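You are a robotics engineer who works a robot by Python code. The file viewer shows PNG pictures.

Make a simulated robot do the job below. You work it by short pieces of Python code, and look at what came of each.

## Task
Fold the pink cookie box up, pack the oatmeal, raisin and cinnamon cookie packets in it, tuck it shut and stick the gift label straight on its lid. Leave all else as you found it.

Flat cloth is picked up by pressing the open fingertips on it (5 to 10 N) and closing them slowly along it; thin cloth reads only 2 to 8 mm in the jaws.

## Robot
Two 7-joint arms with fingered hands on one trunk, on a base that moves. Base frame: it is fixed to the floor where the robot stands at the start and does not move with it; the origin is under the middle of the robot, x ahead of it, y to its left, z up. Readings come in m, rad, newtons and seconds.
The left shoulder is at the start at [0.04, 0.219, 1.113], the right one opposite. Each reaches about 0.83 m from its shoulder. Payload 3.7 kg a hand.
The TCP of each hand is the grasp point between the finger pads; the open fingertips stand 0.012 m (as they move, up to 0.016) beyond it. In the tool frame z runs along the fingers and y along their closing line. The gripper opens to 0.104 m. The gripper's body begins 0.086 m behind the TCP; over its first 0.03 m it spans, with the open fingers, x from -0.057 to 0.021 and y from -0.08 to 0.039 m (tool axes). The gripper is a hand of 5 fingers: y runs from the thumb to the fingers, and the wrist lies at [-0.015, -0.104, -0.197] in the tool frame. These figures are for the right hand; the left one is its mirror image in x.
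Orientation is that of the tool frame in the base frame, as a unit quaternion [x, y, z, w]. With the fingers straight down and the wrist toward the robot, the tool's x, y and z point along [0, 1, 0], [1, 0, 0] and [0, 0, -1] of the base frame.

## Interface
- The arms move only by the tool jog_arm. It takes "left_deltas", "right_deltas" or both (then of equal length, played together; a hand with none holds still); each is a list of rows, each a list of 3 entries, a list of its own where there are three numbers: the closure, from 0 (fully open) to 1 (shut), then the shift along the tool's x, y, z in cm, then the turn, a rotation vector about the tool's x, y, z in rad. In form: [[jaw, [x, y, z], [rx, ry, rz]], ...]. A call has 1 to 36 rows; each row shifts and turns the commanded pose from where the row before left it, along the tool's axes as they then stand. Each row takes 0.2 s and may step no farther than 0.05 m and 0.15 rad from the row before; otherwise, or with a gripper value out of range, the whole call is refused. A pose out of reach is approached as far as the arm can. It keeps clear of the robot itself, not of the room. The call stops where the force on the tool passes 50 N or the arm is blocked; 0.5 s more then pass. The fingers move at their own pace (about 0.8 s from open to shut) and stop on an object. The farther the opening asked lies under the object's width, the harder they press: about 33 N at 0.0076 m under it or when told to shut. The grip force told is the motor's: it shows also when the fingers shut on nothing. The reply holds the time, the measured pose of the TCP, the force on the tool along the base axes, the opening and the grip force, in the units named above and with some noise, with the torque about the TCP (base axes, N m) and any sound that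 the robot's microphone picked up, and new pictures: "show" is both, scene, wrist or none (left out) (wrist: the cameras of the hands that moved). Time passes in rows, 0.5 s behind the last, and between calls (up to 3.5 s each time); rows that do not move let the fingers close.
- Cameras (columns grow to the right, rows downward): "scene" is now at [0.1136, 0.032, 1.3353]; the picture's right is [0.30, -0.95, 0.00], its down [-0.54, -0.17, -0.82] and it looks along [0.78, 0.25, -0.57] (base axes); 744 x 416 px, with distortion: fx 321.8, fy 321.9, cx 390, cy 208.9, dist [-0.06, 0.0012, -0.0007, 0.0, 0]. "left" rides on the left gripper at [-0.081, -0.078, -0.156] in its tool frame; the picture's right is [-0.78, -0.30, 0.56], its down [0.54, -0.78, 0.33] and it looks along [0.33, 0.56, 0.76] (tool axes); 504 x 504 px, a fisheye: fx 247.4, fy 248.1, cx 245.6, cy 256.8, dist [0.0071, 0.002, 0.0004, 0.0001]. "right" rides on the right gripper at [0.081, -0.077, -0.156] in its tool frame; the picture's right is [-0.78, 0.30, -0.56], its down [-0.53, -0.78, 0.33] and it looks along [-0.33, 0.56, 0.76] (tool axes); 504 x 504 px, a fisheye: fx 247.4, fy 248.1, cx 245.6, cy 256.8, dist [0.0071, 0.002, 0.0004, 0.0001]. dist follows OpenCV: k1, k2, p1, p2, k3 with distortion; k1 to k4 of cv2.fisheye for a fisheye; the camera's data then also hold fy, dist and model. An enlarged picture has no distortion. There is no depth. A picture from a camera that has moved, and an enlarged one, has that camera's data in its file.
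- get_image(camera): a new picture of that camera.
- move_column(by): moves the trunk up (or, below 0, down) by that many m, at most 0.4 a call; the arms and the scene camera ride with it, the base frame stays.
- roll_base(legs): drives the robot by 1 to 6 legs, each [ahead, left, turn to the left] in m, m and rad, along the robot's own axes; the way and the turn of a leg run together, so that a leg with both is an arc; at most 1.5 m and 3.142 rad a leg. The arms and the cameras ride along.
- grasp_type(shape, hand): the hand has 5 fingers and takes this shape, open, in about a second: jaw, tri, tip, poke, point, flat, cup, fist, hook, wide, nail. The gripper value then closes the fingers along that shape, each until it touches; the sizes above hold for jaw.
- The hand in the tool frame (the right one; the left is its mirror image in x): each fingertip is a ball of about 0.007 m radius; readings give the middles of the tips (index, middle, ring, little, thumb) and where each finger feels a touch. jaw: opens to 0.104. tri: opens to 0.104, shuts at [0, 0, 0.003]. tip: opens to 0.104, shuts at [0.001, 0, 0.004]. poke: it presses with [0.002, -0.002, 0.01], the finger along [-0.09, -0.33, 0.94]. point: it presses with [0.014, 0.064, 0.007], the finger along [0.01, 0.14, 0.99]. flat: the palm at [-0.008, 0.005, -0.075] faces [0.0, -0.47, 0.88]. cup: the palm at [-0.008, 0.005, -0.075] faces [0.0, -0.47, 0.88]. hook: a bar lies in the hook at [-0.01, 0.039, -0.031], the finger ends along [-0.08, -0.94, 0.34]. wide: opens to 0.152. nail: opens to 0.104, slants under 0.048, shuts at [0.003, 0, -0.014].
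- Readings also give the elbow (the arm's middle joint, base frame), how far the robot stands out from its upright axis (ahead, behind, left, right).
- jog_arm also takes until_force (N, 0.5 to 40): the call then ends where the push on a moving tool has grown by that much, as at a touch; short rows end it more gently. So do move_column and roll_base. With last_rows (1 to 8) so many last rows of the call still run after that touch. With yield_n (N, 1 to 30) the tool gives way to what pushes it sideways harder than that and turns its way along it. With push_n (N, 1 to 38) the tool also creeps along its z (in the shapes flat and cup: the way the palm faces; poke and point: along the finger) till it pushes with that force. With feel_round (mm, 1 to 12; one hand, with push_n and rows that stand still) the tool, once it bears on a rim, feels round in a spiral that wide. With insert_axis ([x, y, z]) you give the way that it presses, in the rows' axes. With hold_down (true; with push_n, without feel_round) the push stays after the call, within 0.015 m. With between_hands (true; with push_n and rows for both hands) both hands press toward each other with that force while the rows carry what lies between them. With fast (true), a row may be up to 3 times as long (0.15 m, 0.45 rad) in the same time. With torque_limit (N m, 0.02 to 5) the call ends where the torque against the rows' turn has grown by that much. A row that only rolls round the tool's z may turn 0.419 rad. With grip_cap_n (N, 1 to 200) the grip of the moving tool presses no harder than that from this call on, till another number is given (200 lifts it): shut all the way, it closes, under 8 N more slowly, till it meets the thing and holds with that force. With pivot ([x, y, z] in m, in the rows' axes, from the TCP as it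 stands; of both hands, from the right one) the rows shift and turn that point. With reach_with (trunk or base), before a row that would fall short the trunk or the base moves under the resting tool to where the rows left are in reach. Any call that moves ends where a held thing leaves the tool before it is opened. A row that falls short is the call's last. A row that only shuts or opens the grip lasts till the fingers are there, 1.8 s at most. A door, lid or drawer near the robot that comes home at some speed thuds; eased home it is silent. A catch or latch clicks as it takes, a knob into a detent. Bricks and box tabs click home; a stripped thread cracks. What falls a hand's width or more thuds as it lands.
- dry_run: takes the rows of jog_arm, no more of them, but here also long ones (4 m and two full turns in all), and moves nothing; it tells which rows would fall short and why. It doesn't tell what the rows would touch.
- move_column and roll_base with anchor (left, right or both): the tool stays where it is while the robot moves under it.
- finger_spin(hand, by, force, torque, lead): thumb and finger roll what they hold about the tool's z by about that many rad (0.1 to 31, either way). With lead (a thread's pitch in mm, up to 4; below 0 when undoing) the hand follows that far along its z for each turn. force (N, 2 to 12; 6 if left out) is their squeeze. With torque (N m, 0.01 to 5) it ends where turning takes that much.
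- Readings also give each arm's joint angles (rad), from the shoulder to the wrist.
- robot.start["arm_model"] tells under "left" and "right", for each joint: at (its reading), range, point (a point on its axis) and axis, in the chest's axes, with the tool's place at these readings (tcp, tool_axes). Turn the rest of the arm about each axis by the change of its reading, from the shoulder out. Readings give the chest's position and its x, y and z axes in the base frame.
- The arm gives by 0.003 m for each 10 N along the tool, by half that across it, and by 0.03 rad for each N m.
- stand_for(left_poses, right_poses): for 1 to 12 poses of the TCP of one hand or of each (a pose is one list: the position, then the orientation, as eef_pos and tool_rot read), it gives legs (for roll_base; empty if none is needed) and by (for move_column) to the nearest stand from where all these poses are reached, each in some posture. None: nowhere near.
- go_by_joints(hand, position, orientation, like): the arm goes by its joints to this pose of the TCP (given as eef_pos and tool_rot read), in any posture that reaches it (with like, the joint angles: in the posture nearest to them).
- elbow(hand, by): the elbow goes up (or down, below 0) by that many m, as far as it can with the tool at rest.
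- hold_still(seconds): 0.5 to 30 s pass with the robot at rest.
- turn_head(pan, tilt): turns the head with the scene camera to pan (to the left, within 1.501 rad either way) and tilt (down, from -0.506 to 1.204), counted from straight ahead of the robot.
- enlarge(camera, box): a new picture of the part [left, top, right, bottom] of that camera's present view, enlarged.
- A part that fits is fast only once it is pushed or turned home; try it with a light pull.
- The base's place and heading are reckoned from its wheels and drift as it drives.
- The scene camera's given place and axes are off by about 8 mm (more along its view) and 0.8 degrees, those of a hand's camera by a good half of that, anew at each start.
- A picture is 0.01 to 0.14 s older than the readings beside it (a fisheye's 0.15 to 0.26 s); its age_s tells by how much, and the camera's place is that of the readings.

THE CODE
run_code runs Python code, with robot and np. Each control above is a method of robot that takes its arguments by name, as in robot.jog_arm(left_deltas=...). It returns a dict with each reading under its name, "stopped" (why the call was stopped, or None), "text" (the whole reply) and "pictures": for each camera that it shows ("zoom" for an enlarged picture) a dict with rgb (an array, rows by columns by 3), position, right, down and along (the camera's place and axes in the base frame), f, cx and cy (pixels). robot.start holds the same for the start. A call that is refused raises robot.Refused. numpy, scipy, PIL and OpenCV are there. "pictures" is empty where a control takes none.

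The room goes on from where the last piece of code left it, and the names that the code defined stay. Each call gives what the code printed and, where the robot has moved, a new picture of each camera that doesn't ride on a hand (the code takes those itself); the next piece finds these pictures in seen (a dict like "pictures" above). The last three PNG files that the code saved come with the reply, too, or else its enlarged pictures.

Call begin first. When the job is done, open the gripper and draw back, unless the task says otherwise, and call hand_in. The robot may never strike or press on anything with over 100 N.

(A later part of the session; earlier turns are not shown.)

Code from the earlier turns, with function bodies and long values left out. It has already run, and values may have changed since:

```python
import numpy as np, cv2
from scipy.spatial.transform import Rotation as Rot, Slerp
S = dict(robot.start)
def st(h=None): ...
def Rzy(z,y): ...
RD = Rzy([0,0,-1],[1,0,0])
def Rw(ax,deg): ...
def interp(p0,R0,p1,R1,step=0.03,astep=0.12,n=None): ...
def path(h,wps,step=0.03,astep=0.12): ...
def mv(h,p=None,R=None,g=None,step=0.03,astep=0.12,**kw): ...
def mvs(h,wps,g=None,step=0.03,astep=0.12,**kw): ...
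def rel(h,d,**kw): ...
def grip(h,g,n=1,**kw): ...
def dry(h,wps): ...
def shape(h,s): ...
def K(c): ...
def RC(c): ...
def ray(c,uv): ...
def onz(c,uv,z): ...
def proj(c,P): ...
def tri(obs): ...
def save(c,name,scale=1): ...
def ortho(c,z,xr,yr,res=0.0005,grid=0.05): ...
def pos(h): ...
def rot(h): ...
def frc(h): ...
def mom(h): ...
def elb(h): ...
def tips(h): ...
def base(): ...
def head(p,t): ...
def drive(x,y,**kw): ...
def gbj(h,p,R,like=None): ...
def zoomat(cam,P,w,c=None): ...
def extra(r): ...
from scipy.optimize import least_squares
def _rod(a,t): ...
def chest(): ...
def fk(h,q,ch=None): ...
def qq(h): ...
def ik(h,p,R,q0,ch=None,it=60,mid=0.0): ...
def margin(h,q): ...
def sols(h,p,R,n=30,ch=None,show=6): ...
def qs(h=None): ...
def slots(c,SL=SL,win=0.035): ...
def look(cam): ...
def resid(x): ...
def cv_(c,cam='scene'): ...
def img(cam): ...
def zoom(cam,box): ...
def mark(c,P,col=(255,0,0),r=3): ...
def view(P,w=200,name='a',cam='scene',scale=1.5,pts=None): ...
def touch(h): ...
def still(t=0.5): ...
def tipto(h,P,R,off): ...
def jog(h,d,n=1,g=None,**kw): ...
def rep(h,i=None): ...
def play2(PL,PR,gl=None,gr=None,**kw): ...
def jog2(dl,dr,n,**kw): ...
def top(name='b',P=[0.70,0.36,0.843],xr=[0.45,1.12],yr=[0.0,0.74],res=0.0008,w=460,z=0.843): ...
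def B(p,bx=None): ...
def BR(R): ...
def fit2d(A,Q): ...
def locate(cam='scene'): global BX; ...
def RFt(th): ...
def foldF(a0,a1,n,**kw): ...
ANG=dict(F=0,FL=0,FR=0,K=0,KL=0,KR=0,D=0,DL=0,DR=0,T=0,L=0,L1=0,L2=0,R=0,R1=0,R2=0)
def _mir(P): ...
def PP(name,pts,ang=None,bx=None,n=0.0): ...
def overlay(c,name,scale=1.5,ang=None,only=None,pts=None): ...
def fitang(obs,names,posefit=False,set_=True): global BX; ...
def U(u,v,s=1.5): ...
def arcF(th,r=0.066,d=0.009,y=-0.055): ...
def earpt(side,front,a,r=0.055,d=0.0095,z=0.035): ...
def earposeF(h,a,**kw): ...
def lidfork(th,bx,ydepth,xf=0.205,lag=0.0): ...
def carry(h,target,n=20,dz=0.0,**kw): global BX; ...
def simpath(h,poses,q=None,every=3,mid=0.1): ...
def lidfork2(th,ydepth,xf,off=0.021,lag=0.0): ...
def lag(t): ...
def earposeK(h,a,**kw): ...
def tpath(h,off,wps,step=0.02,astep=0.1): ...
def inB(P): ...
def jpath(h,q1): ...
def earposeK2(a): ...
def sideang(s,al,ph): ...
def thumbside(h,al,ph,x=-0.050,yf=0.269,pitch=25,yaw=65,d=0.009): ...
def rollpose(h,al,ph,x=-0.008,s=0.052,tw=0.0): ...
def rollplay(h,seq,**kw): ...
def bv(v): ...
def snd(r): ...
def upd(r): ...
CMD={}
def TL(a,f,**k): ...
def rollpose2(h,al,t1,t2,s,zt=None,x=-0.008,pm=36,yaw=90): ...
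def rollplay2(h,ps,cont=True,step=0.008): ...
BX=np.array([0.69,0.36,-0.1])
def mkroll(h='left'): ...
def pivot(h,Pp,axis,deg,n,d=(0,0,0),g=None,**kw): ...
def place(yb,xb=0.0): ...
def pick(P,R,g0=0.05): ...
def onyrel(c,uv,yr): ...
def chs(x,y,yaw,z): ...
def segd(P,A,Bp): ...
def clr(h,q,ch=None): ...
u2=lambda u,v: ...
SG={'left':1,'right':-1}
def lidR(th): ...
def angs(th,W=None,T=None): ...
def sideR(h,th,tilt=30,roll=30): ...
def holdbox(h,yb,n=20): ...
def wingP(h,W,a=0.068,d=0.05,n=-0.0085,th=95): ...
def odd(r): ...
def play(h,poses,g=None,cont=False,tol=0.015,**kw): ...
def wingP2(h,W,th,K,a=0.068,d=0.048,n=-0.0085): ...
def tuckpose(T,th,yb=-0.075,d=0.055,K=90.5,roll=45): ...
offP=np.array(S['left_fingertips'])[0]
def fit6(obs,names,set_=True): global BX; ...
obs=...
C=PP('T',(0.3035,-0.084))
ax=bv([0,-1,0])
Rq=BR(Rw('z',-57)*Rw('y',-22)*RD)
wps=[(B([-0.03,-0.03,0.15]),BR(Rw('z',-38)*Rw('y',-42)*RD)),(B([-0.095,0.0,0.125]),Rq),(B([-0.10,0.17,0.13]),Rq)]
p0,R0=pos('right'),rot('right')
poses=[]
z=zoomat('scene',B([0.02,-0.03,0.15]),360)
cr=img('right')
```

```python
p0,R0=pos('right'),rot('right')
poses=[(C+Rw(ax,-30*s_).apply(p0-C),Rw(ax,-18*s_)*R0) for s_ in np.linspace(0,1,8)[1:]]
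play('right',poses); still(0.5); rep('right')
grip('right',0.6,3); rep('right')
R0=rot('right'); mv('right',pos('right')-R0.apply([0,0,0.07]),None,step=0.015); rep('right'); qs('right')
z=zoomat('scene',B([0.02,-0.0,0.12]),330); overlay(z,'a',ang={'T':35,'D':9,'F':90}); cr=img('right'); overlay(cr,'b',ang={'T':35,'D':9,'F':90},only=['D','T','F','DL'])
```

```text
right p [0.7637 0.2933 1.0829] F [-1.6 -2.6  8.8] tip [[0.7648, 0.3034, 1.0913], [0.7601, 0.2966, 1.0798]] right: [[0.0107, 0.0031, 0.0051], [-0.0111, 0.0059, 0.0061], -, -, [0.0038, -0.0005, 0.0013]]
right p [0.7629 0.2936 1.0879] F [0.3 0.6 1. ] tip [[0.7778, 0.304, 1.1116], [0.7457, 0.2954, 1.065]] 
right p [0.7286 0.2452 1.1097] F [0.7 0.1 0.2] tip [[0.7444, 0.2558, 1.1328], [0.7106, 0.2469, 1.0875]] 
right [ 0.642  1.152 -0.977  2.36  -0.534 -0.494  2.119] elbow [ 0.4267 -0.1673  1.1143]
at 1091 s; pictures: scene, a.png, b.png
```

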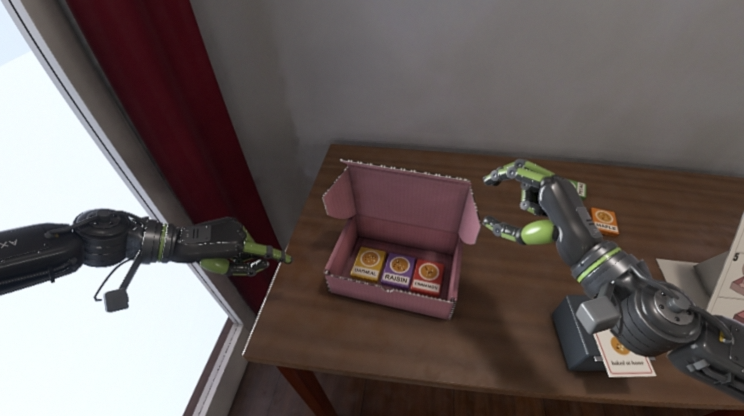

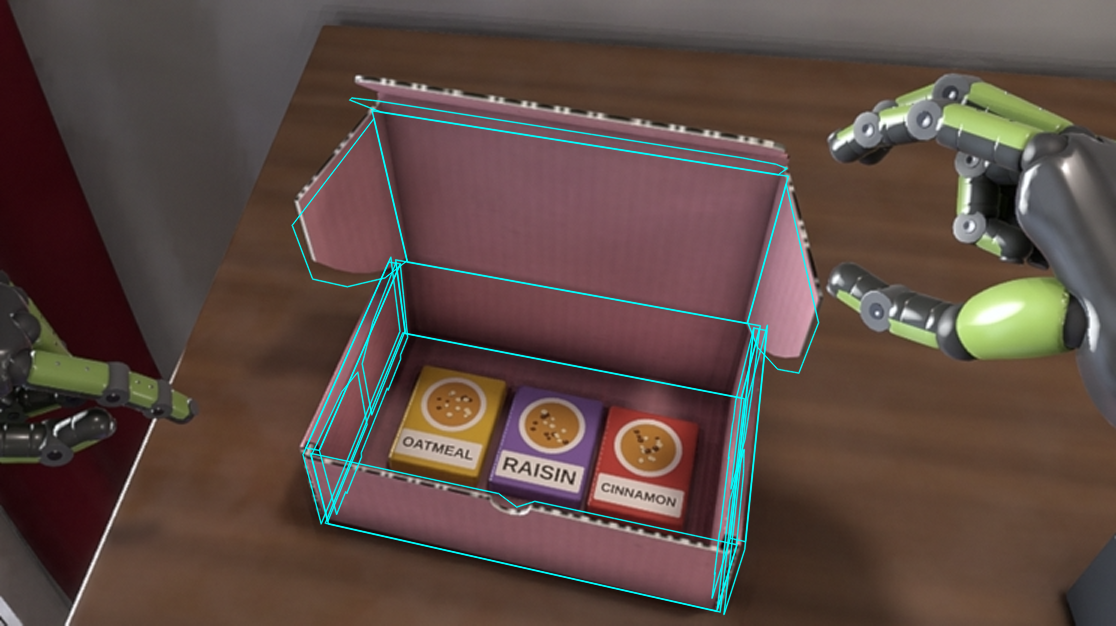

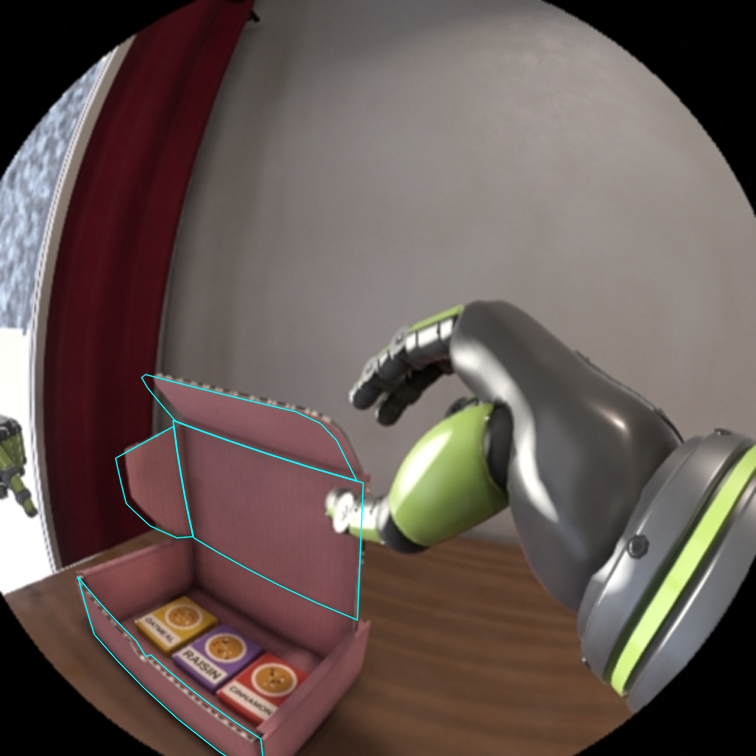

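```python
obs=[(z,U(302,457),'F',(-0.1545,0.118)),(z,U(731,551),'F',(-0.1545,-0.118)),(z,U(325,522),'L',(-0.0775,0.121)),(z,U(722,612),'R',(-0.0775,-0.121)),(z,U(297,203),'DL',(0.273,0.178)),(z,U(314,260),'DL',(0.219,0.178)),(z,U(821,294),'DR',(0.273,-0.178)),(z,U(799,357),'DR',(0.219,-0.178)),(z,U(790,160),'D',(0.3035,-0.11)),(z,U(357,78),'T',(0.37,0.099)),(cr,U(153,374),'T',(0.37,0.099)),(cr,U(123,445),'DL',(0.273,0.178)),(cr,U(368,476),'D',(0.3035,-0.11)),(cr,U(368,622),'R',(0.0775,-0.199)),(z,U(763,331),'R',(0.0775,-0.199))]
fitang(obs,['F','K','D','T','DL','DR'],posefit=True); overlay(z,'a'); overlay(cr,'b')
```

```text
{'F': 86.6, 'K': 93.8, 'D': -0.4, 'T': 42.6, 'DL': 64.4, 'DR': 67.5} box [0.7599 0.3796] yaw -5.6 res mm [1.4 0.6 3.8 2.1 1.9 2.5 1.1 1.  2.6 0.9 1.1 3.2 1.7 1.8 4.1]
at 1091 s; pictures: a.png, b.png
```

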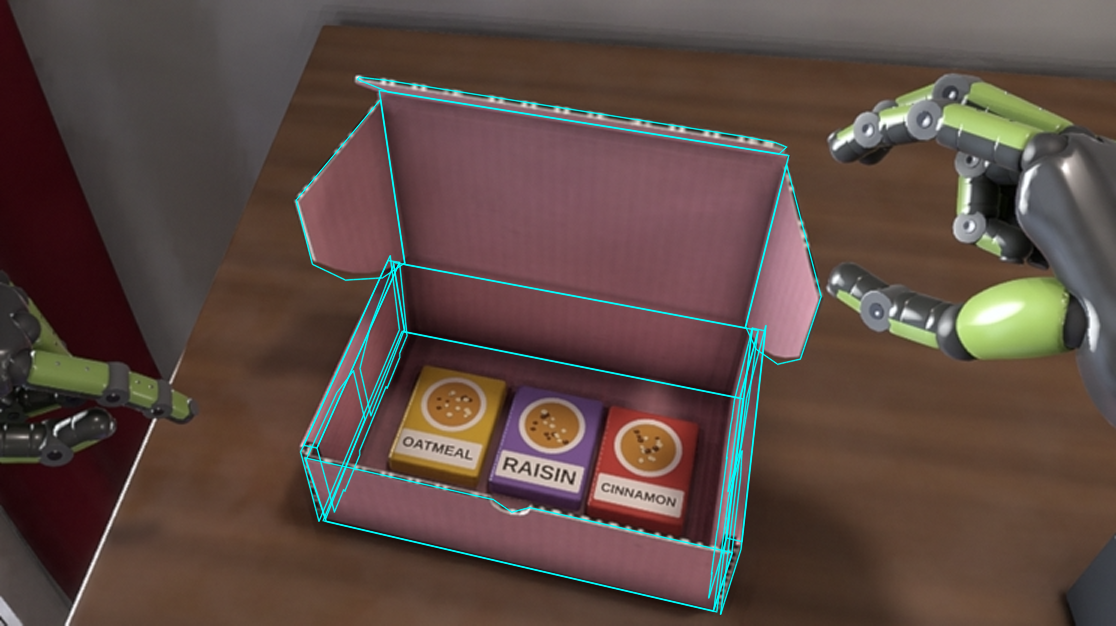

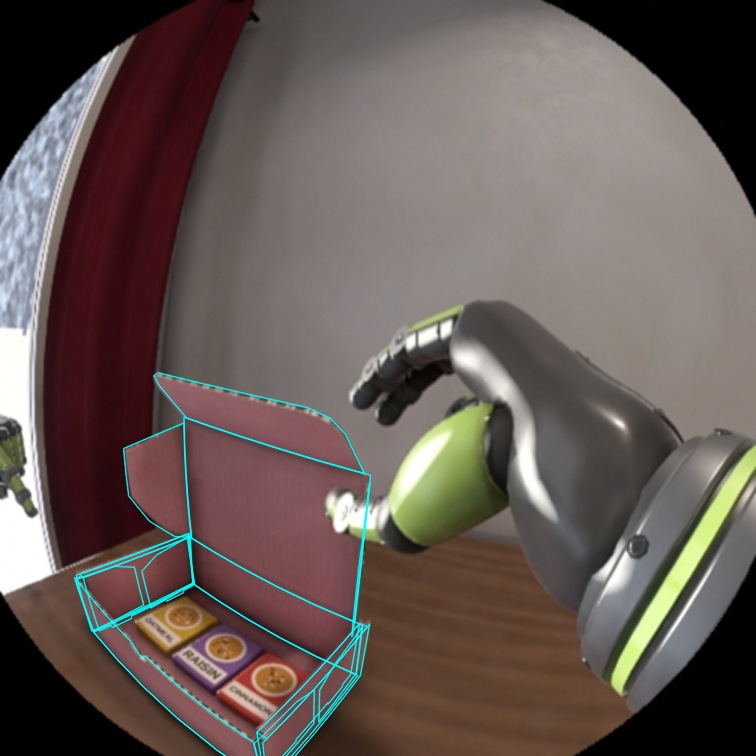

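```python
ANG.update(K=91,D=2.4)
def tuckP(T,th,d,yb=0.0,K=91,n=-0.0085): return PP('T',(0.3035+d,yb),{'K':K,'D':180-th-K,'T':T},n=n)
Rk=BR(Rw('z',25)*RD)
mv('right',B([-0.02,-0.17,0.33]),Rk); shape('right','poke'); offK=np.array(S['right_fingertips'])[0]
P0=tuckP(42.6,86.6,0.057)
play('right',tpath('right',offK,[(B([0.03,-0.02,0.33]),Rk),(P0+bv([0.008,0,0.01]),Rk)],step=0.025)); qs('right')
for seg in ([(43,86.6,0.057),(47,81,0.058),(55,79,0.058),(65,78,0.057)],[(75,78,0.056),(85,79,0.055)]):
    r=play('right',tpath('right',offK,[(tuckP(*a),Rk) for a in seg],step=0.004),until_force=8); still(0.5); rep('right'); print(inB(tips('right')[0]))
    if r['stopped']: break
z=zoomat('scene',B([0.02,-0.0,0.14]),330); overlay(z,'a',ang={'T':85,'D':10},only=['B','F','D','T']); cr=img('right'); overlay(cr,'b',ang={'T':85,'D':10},only=['D','T','F'])
```

```text
right [ 1.765  0.319 -1.499  1.623  1.208 -1.349  1.052] elbow [0.6233 0.0425 1.2876]
right p [0.7488 0.3789 1.0889] F [-0.1 -0.2  2.8] tip [[0.7483, 0.381, 1.0858], [0.7438, 0.3844, 1.1296]] right: [[0.0049, 0.0044, 0.0103], -, -, -, -]
[-0.0117  0.0003  0.2428]
right p [0.7485 0.3801 1.0756] F [-1.9 -0.7  4.9] tip [[0.7471, 0.381, 1.073], [0.7435, 0.3852, 1.1163]] right: [[0.0062, 0.0025, 0.0115], -, -, -, -]
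[-0.0128  0.0001  0.23  ]
at 1104 s; pictures: scene, a.png, b.png
```

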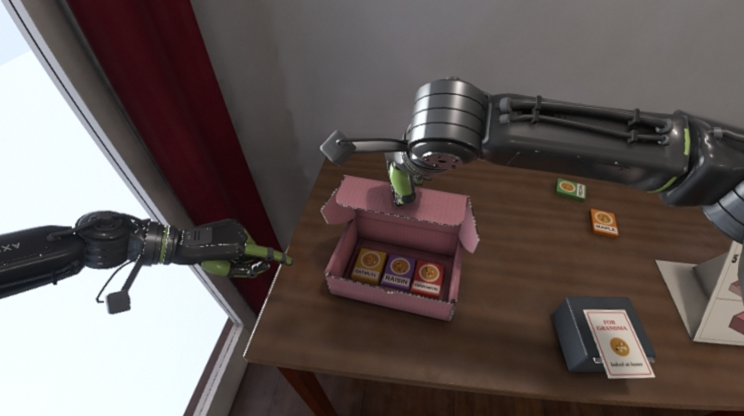

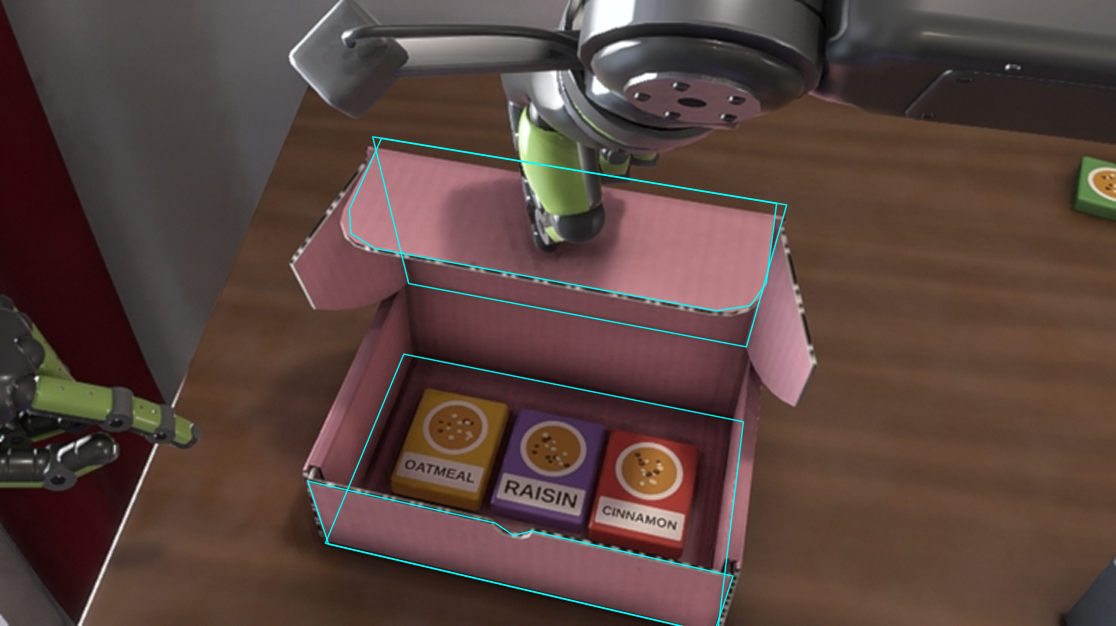

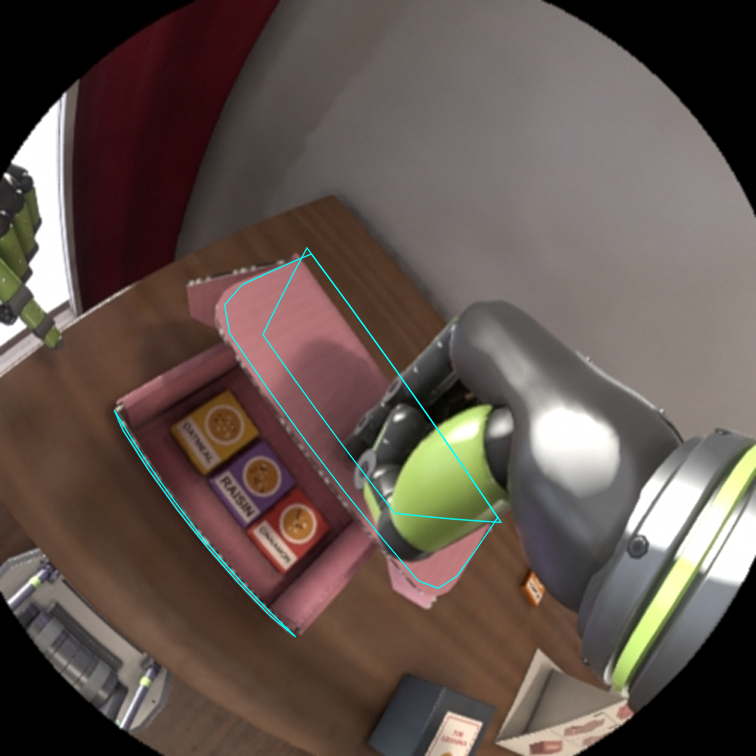

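```python
r=play('right',tpath('right',offK,[(tuckP(*a),Rk) for a in [(88,77.5,0.054),(96,77.5,0.054),(103,77.5,0.054)]],step=0.003),until_force=8); still(0.5); rep('right'); print(inB(tips('right')[0]))
z_pk=zoomat('scene',B([0.02,-0.0,0.14]),330); overlay(z_pk,'a',ang={'T':100,'D':12},only=['B','F','D','T'])
play('right',tpath('right',offK,[(tuckP(*a),Rk) for a in [(85,79,0.054),(65,84,0.055)]]+[(B([0.01,0,0.31]),Rk),(B([-0.02,-0.2,0.30]),Rk)],step=0.012)); rep('right')
z=zoomat('scene',B([0.02,-0.0,0.14]),330); overlay(z,'b',ang={'T':65,'D':3}); cr=img('right'); overlay(cr,'c',ang={'T':65,'D':3})
```

```text
right p [0.7513 0.3773 1.054 ] F [-1.   0.8  5.3] tip [[0.7523, 0.3801, 1.0503], [0.7463, 0.3828, 1.0947]] right: [[-0.0013, 0.0058, 0.0106], -, -, -, -]
[-0.0076 -0.0002  0.2073]
right p [0.7189 0.1788 1.1449] F [ 0.  -0.2  0.3] tip [[0.7188, 0.1805, 1.142], [0.7138, 0.1842, 1.1856]]
at 1113 s; pictures: scene, a.png, b.png, c.png
```

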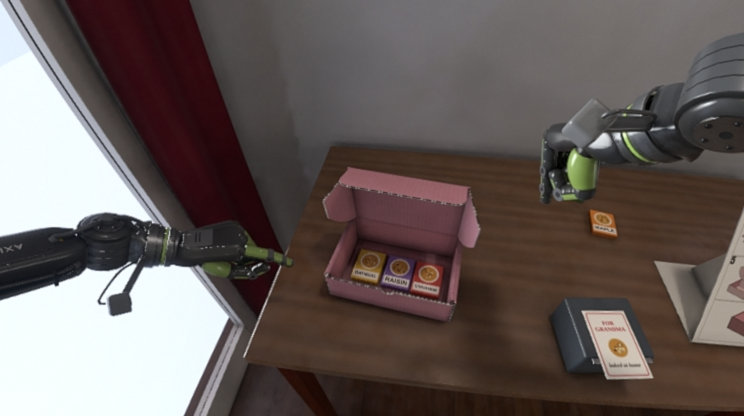

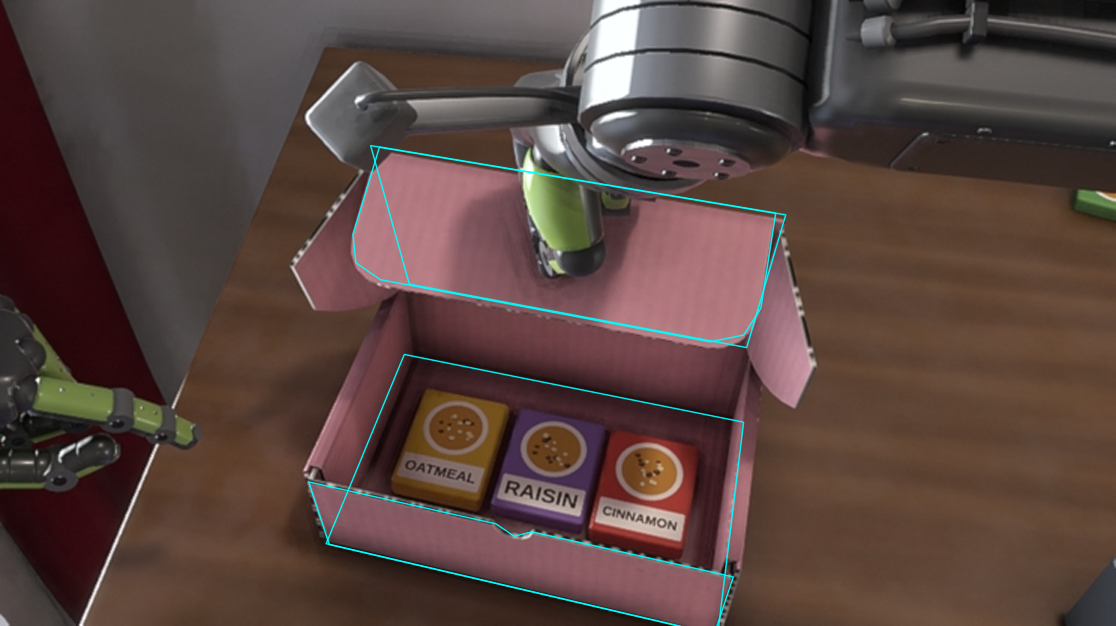

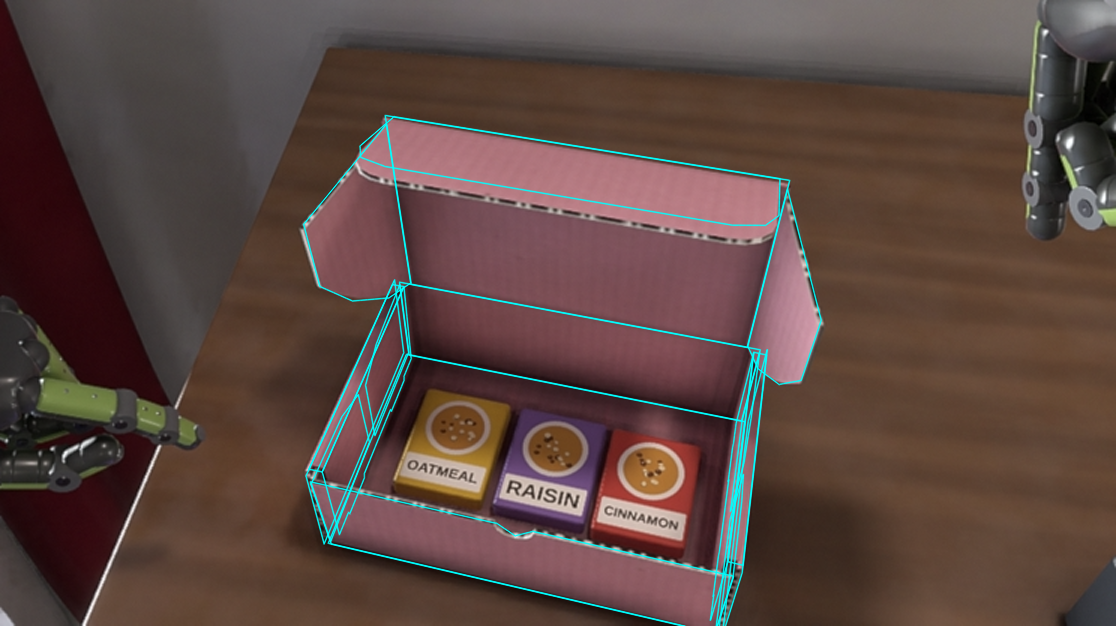

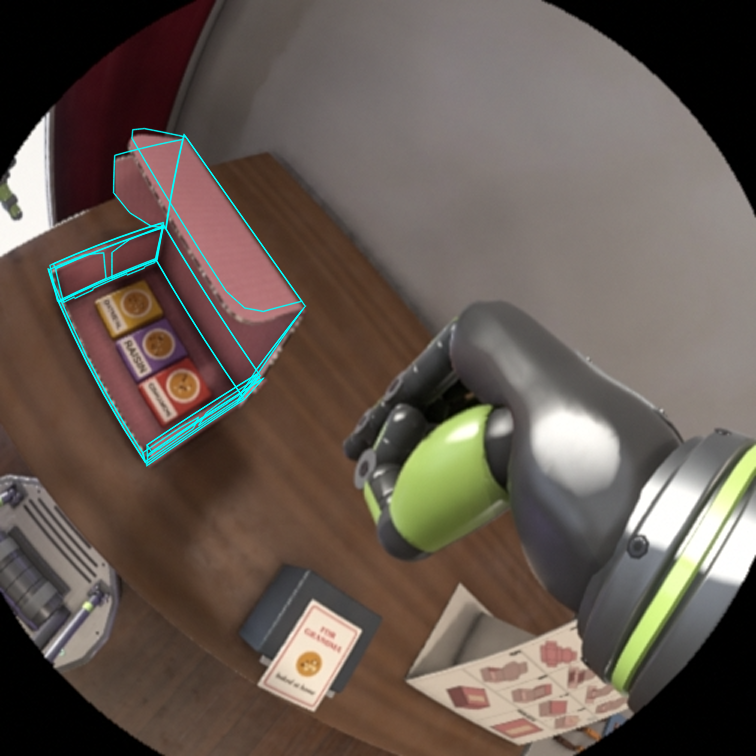

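```python
obs=[(z,U(307,481),'F',(-0.1545,0.118)),(z,U(731,575),'F',(-0.1545,-0.118)),(z,U(301,228),'DL',(0.273,0.178)),(z,U(318,286),'DL',(0.219,0.178)),(z,U(823,323),'DR',(0.273,-0.178)),(z,U(801,382),'DR',(0.219,-0.178)),(z,U(790,182),'D',(0.3035,-0.11)),(z,U(384,118),'D',(0.3035,0.11)),(z,U(384,180),'T',(0.3765,0.084)),(z,U(735,241),'T',(0.3765,-0.084)),(cr,U(303,306),'D',(0.3035,-0.11)),(cr,U(184,137),'D',(0.3035,0.11)),(cr,U(147,463),'R',(-0.0775,-0.199)),(z,U(765,354),'R',(0.0775,-0.199)),(z,U(330,544),'L',(-0.0775,0.121))]
fitang(obs,['F','K','D','T','DL','DR'],posefit=True)
mv('left',[0.62,0.64,1.08],None); qs('left')
Rn=Rw('z',-55)*Rw('y',-10)*RD
qg,e=ik('left',np.array([0.62,0.64,1.08]),Rn,np.array([1.0,1.4,-0.9,2.0,1.9,-1.0,-0.2]),mid=0.1); print(qg,e); jpath('left',qg)
```

```text
{'F': 88.4, 'K': 88.1, 'D': 7.1, 'T': 68.5, 'DL': 62.5, 'DR': 67.7} box [0.7571 0.3786] yaw -5.6 res mm [2.7 2.3 1.5 0.5 0.7 0.5 0.9 1.  0.8 1.6 1.7 2.7 6.3 2.2 4.4]
left [ 2.108  1.728 -2.072  2.053 -0.805  0.955  2.117] elbow [0.2687 0.863  1.2115]
[ 0.974   1.6944 -0.9447  2.1388  2.1497 -0.8794 -0.7175] 1.817288003176448e-05
[0.62  0.637 1.083] elb [0.269 0.864 1.21 ] wr [0.553 0.794 1.228]
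[0.657 0.615 1.148] elb [0.267 0.864 1.217] wr [0.551 0.793 1.232]
[0.696 0.625 1.202] elb [0.266 0.864 1.224] wr [0.55  0.791 1.237]
[0.731 0.658 1.228] elb [0.266 0.864 1.231] wr [0.549 0.787 1.241]
[0.753 0.695 1.218] elb [0.267 0.864 1.237] wr [0.549 0.783 1.245]
[0.753 0.717 1.179] elb [0.269 0.864 1.243] wr [0.55  0.779 1.248]
[0.729 0.714 1.13 ] elb [0.272 0.864 1.249] wr [0.551 0.773 1.252]
[0.682 0.684 1.092] elb [0.275 0.865 1.253] wr [0.552 0.767 1.254]
[0.62 0.64 1.08] elb [0.279 0.865 1.258] wr [0.554 0.761 1.256]
at 1115 s; pictures: scene
```

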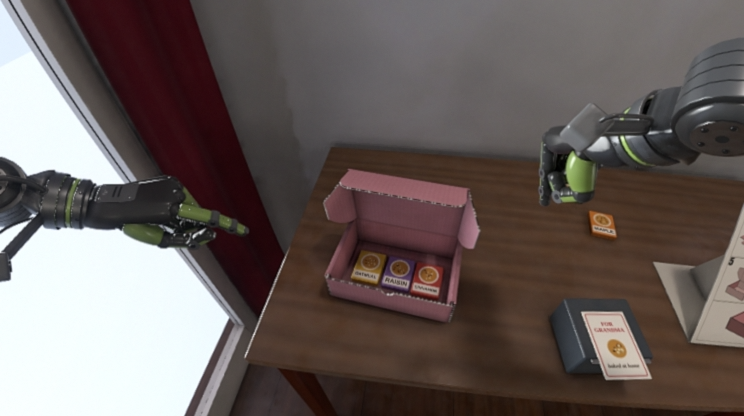

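```python
gbj('left',np.array([0.62,0.64,1.08]),Rn,like=qg); CMD.clear(); qs('left')
shape('left','tip'); shape('right','tip')
grip('left',0.55,4,grip_cap_n=33); grip('right',0.55,4,grip_cap_n=33)
for h in ('left','right'): print(h,S[h+'_finger_gap'],np.array(S[h+'_fingertips'])[[0,4]].tolist())
ANG.update(K=90,D=4.5)
def lidframe(th,K=90.5):
    H=PP('K',(0.1545,0),{'K':K}); t=np.radians(th)
    return H,bv([-np.cos(t),0,np.sin(t)]),bv([-np.sin(t),0,-np.cos(t)])
def cornerpose(h,th,a,lat=0.114,back=0.0085,tilt=36,roll=30):
    s=SG[h]; H,u,n=lidframe(th); Y=bv([0,s,0])
    T=np.array(S[h+'_fingertips']); ti,tt=T[0],T[4]
    R=sideR(h,th,tilt,roll)
    di=R.apply(ti); dt=R.apply(tt)
    # index centre at n=-back, thumb centre at lateral=lat, mean height a
    p=H+n*(-back-di@n)+Y*(lat-dt@Y)+u*(a-0.5*(di+dt)@u)
    return p,R
for h in ('left','right'):
    p,R=cornerpose(h,85.5,0.113); H,u,n=lidframe(85.5); T=p+R.apply(np.array(S[h+'_fingertips']))
    print(h,[(round((t-H)@u,4),round((t-H)@n,4),round(inB(t)[1],4)) for t in T])
    poses=[cornerpose(h,85.5,0.12,lat=0.21,back=0.02),cornerpose(h,85.5,0.113)]+[cornerpose(h,th,0.105) for th in (70,55,40,30)]
    simpath(h,path(h,poses),every=5)
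```

```text
left [ 0.997  1.698 -0.965  2.154  2.136 -0.873 -0.7  ] elbow [0.277  0.8641 1.2602]
left 0.0462 [[-0.0003, 0.03, 0.0039], [-0.0002, -0.0315, 0.0029]]
right 0.0462 [[0.0002, 0.0299, 0.0042], [-0.0001, -0.0306, 0.0032]]
left [(np.float64(0.1128), np.float64(-0.0085), np.float64(0.0771)), (np.float64(0.1301), np.float64(-0.0095), np.float64(0.1366)), (np.float64(0.1203), np.float64(-0.0164), np.float64(0.1504)), (np.float64(0.1141), np.float64(-0.0216), np.float64(0.16)), (np.float64(0.1132), np.float64(0.0407), np.float64(0.114))]
0 [ 0.98  1.54 -0.93  2.01  2.12 -0.97 -0.63] e 0.000 elb [0.32 0.87 1.23] wr [0.59 0.76 1.25]
5 [ 1.05  0.87 -0.81  1.2   2.09 -1.45 -0.44] e 0.000 elb [0.49 0.79 1.14] wr [0.78 0.77 1.18]
8 [ 1.36  0.35 -0.77  0.06  1.94 -1.8  -0.69] e 0.013 elb [0.6  0.65 1.19] wr [0.86 0.77 1.13]
10 [ 1.16  0.43 -0.65  0.55  1.93 -1.65 -0.43] e 0.000 elb [0.57 0.68 1.13] wr [0.86 0.72 1.12]
15 [ 0.83  0.53 -0.51  1.14  1.9  -1.39 -0.43] e 0.000 elb [0.51 0.71 1.06] wr [0.8  0.68 1.1 ]
20 [ 0.5   0.55 -0.28  1.44  1.87 -1.25 -0.81] e 0.000 elb [0.45 0.71 1.01] wr [0.73 0.69 1.06]
23 [ 0.34  0.48 -0.15  1.5   1.88 -1.25 -1.12] e 0.000 elb [0.41 0.7  0.98] wr [0.7  0.69 1.02]
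right [(np.float64(0.1129), np.float64(-0.0085), np.float64(-0.0776)), (np.float64(0.1305), np.float64(-0.0096), np.float64(-0.1368)), (np.float64(0.1203), np.float64(-0.0156), np.float64(-0.1514)), (np.float64(0.114), np.float64(-0.0227), np.float64(-0.1608)), (np.float64(0.1131), np.float64(0.0398), np.float64(-0.114))]
0 [ 1.69  1.02 -1.38  2.1   1.38 -1.26  0.83] e 0.000 elb [ 0.51 -0.14  1.26] wr [0.64 0.11 1.33]
5 [ 1.23  1.05 -1.17  1.7   1.92 -0.92  0.25] e 0.000 elb [ 0.5  -0.15  1.18] wr [0.74 0.01 1.22]
10 [ 0.86  0.72 -0.74  1.38  1.99 -1.08  0.04] e 0.000 elb [ 0.52 -0.08  1.08] wr [0.79 0.02 1.12]
15 [ 0.65  0.65 -0.6   1.64  1.71 -0.91 -0.01] e 0.000 elb [ 0.49 -0.07  1.04] wr [0.74 0.07 1.1 ]
20 [ 0.35  0.65 -0.47  1.86  1.58 -0.7  -0.39] e 0.000 elb [ 0.43 -0.07  1.  ] wr [0.67 0.08 1.06]
23 [ 0.17  0.59 -0.39  1.9   1.63 -0.62 -0.8 ] e 0.000 elb [ 0.39 -0.06  0.97] wr [0.64 0.08 1.02]
at 1126 s; pictures: scene
```

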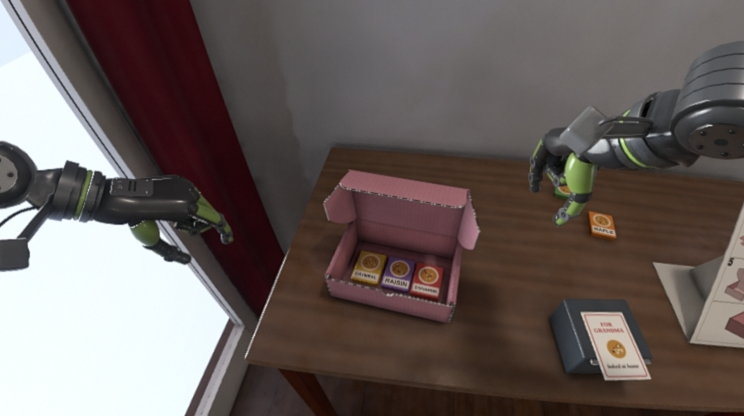

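```python
b=base(); r=drive(b[0]+0.055,b[1]); upd(robot.move_column(by=-0.03)); st()
grip('left',0.61,3); grip('right',0.61,3)
def cornerpose(h,th,a,lat=0.114,back=0.0085,tilt=28,roll=30):
    s=SG[h]; H,u,n=lidframe(th); Y=bv([0,s,0])
    ti,tt=TIPS[h]
    R=sideR(h,th,tilt,roll)
    di=R.apply(ti); dt=R.apply(tt)
    p=H+n*(-back-di@n)+Y*(lat-dt@Y)+u*(a-0.5*(di+dt)@u)
    return p,R
TIPS={h:np.array(S[h+'_fingertips'])[[0,4]] for h in ('left','right')}; print(TIPS)
for h in ('left','right'):
    p,R=cornerpose(h,85.5,0.125,lat=0.205,back=0.02)
    mv(h,p,R,step=0.025); qs(h)
z=zoomat('scene',B([0.02,-0.0,0.12]),400); overlay(z,'a'); cl=zoomat('left',B([0.02,0.08,0.14]),330); overlay(cl,'b'); cr=zoomat('right',B([0.02,-0.08,0.14]),330); overlay(cr,'c')
```

```text
base [0.3239 0.33   0.0356] None
left p [0.675  0.6397 1.0514] x [ 0.82  0.57 -0.  ] y [ 0.56 -0.81  0.17] z [ 0.1  -0.14 -0.98] F [ 1.2514 -0.8798  0.1   ] gap 0.0462 gf 0.0 tip
right p [0.775  0.1779 1.1148] x [-0.34  0.94 -0.  ] y [ 0.94  0.34 -0.  ] z [-0. -0. -1.] F [0.191  0.6808 0.7   ] gap 0.0463 gf 0.0 tip
{'left': array([[ 0.0002,  0.0272,  0.0044],
       [-0.0002, -0.0281,  0.0027]]), 'right': array([[-0.0005,  0.0271,  0.0039],
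       [-0.0002, -0.028 ,  0.0026]])}
left [ 1.105  0.859 -0.983  1.117  2.353 -1.339 -0.253] elbow [0.5504 0.7875 1.1206]
right [ 1.058  1.183 -1.173  1.768  2.374 -0.696  0.01 ] elbow [ 0.5077 -0.1706  1.1479]
at 1136 s; pictures: scene, a.png, b.png, c.png
```

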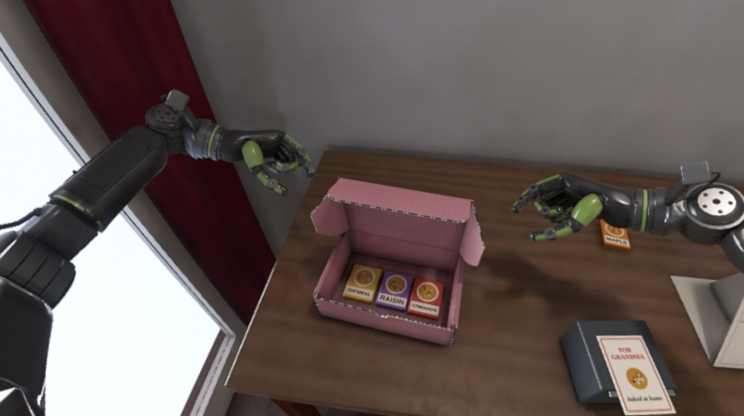

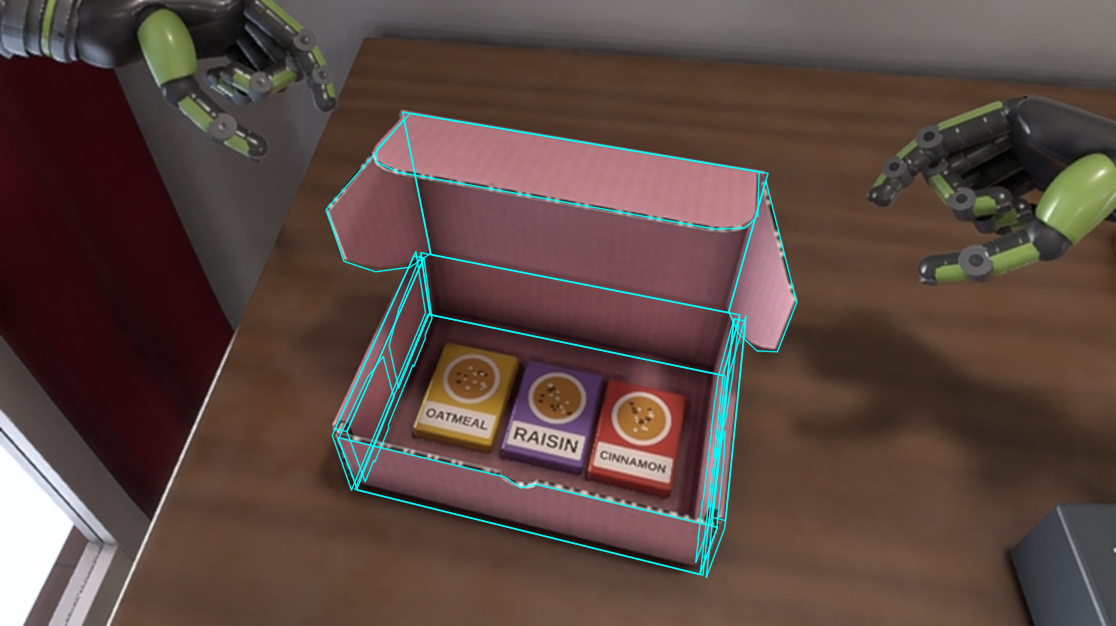

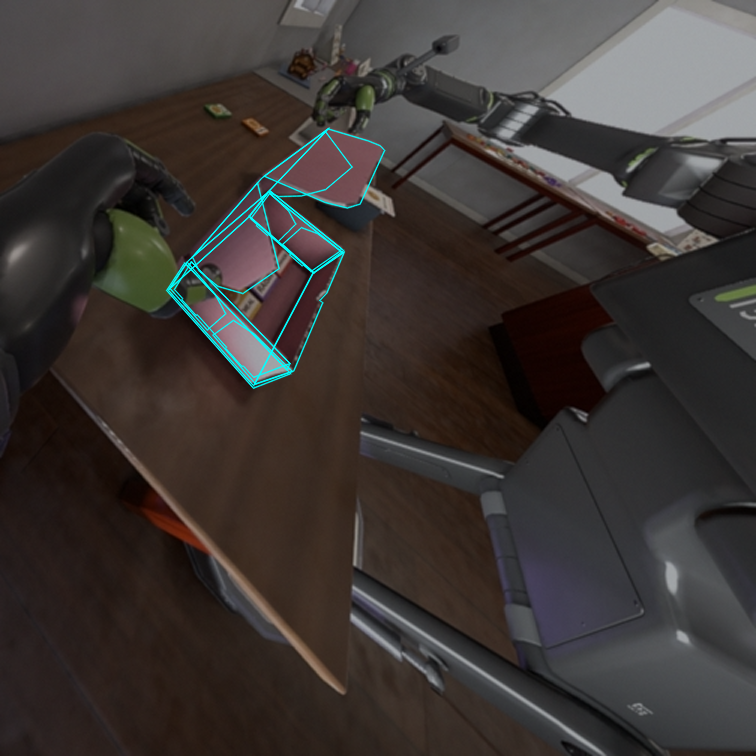

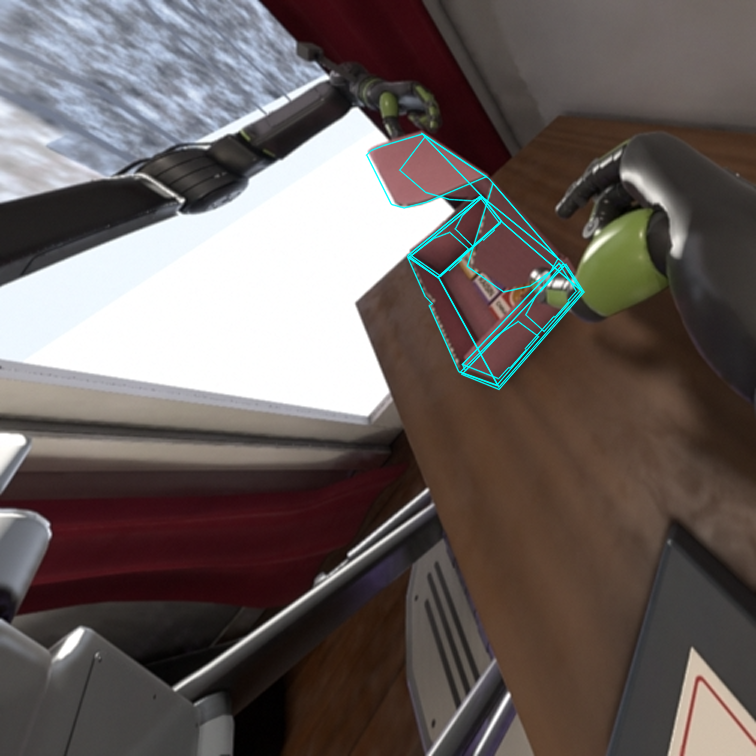

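```python
def both(seq,n,**kw):
    PL=[];PR=[]
    for h,out in (('left',PL),('right',PR)):
        p0,R0=pos(h),rot(h)
        for k in seq:
            p1,R1=cornerpose(h,**k); out+=interp(p0,R0,p1,R1,n=n); p0,R0=p1,R1
    r=play2(PL,PR,**kw); odd(r)
    for h,out in (('left',PL),('right',PR)):
        H,u,nn=lidframe(seq[-1]['th']); T=tips(h)
        print(h,'err',(pos(h)-out[-1][0]).round(4),'F',Rot.from_rotvec([0,0,-BX[2]]).apply(frc(h)).round(1),[(round(float((t-H)@u),4),round(float((t-H)@nn),4),round(float(inB(t)[1]),4)) for t in T[[0,4]]],[('x' if not w.strip().startswith('-') or len(w.strip())>2 else '-') for w in touch(h).replace('], ','];').replace('-, ','-;').split(': [')[-1].rstrip(']').split(';')])
    return r
both([dict(th=85.5,a=0.12,lat=0.15,back=0.016)],5)
both([dict(th=85.5,a=0.12,lat=0.114,back=0.012)],10,until_force=7)
z=zoomat('scene',B([0.02,-0.0,0.12]),400); overlay(z,'a',ang={'DL':96,'DR':96},only=['DL','DR','D']); cl=zoomat('left',B([0.04,0.11,0.15]),200); save(cl,'b',1.5); cr=zoomat('right',B([0.04,-0.11,0.15]),200); save(cr,'c',1.5)
```

```text
left err [0.0012 0.0006 0.0029] F [ 0.7 -0.8  0.2] [(0.1223, -0.0174, 0.1237), (0.1233, 0.0309, 0.1506)] ['x']
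right err [-0.0016  0.0004  0.0001] F [ 0.1  0.8 -0.1] [(0.1198, -0.0144, -0.123), (0.1206, 0.0338, -0.1498)] ['x']
left err [-0.0013  0.001  -0.0002] F [-1.   2.2  1. ] [(0.1193, -0.0106, 0.0878), (0.1201, 0.0389, 0.1144)] ['-', '-', '-', '-', 'x']
right err [ 0.0029 -0.0011  0.0013] F [ 0.2 -1.7 -0.3] [(0.1205, -0.0151, -0.0881), (0.1201, 0.0355, -0.1156)] ['-', '-', '-', '-', 'x']
at 1140 s; pictures: scene, a.png, b.png, c.png
```

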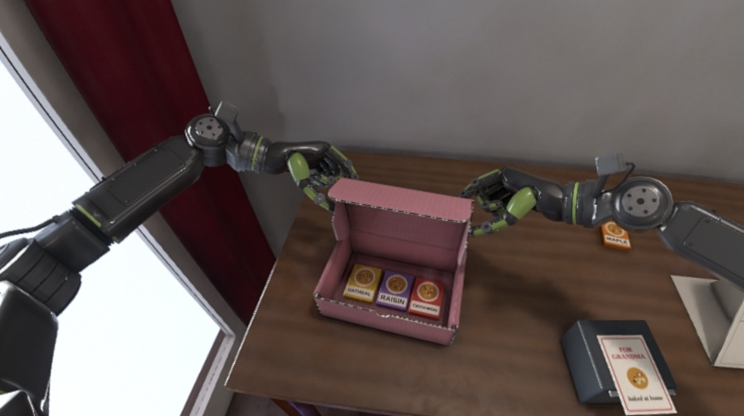

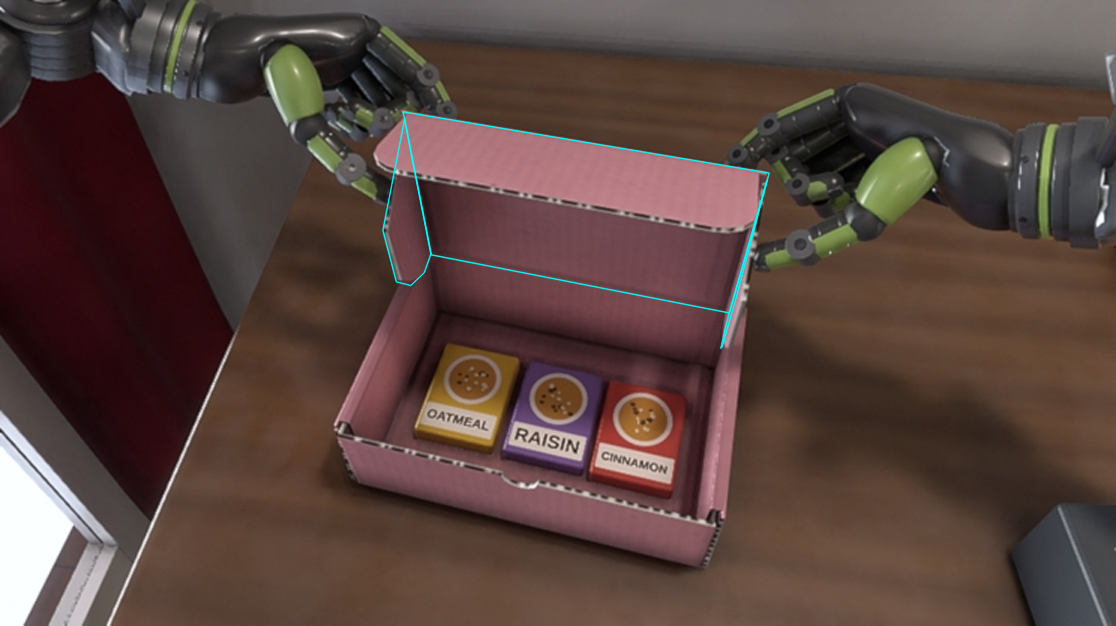

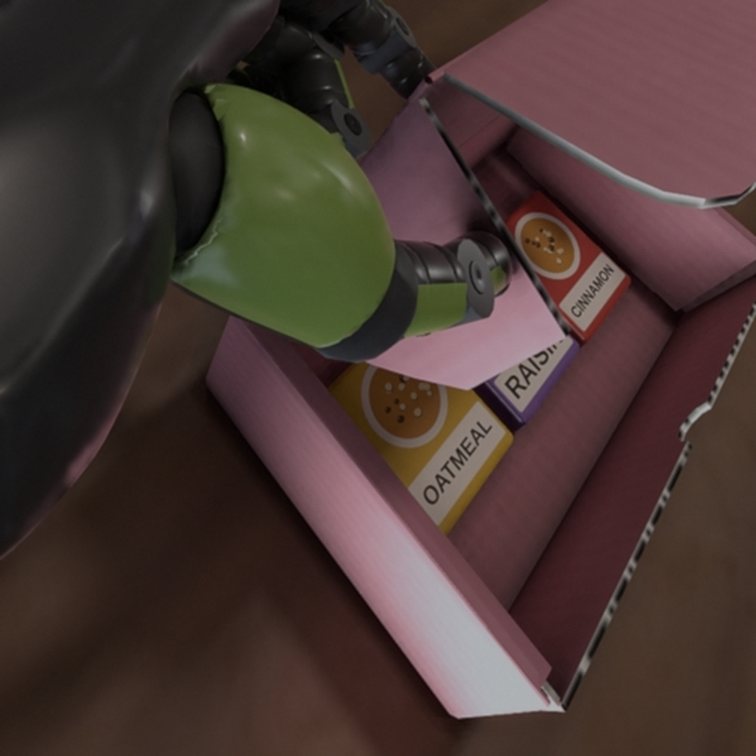

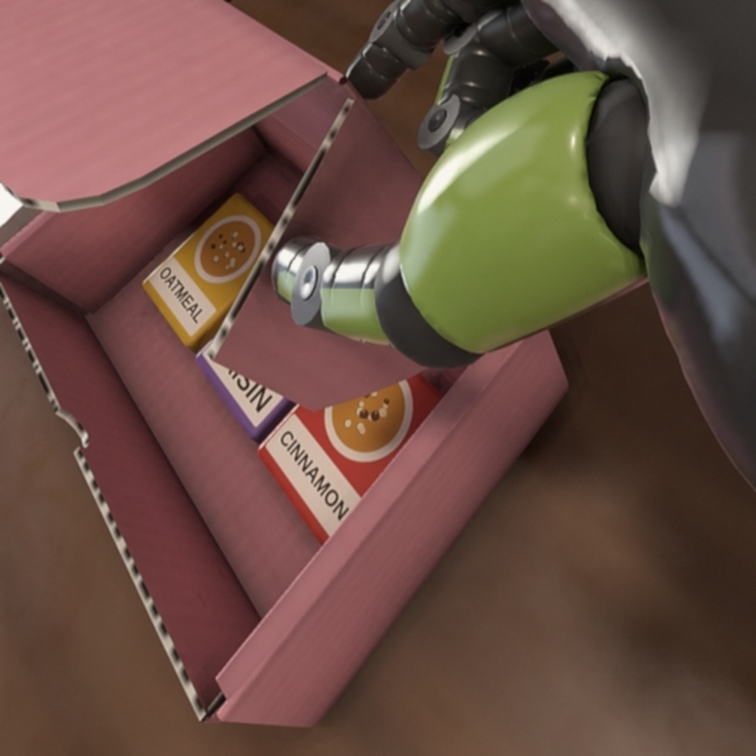

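```python
both([dict(th=85,a=0.114,lat=0.1135,back=0.0085),dict(th=77,a=0.109,lat=0.1135),dict(th=68,a=0.105,lat=0.1135)],5,until_force=10)
z=zoomat('scene',B([0.02,-0.0,0.12]),400); overlay(z,'a',ang={'DL':96,'DR':96,'K':90.5,'D':21.5},only=['DL','DR','D','F','B']); cl=zoomat('left',B([0.04,0.11,0.11]),200); save(cl,'b',1.5); cr=zoomat('right',B([0.04,-0.11,0.11]),200); save(cr,'c',1.5)
```

```text
left err [ 0.0005 -0.0016  0.0015] F [0.1 1.  0.8] [(0.1054, -0.0095, 0.0848), (0.1061, 0.0381, 0.112)] ['-', '-', '-', '-', 'x']
right err [-0.0013 -0.0008 -0.0005] F [ 0.8 -2.1 -0.2] [(0.105, -0.004, -0.0881), (0.1053, 0.0381, -0.112)] ['x', '-', '-', '-', 'x']
at 1143 s; pictures: scene, a.png, b.png, c.png
```

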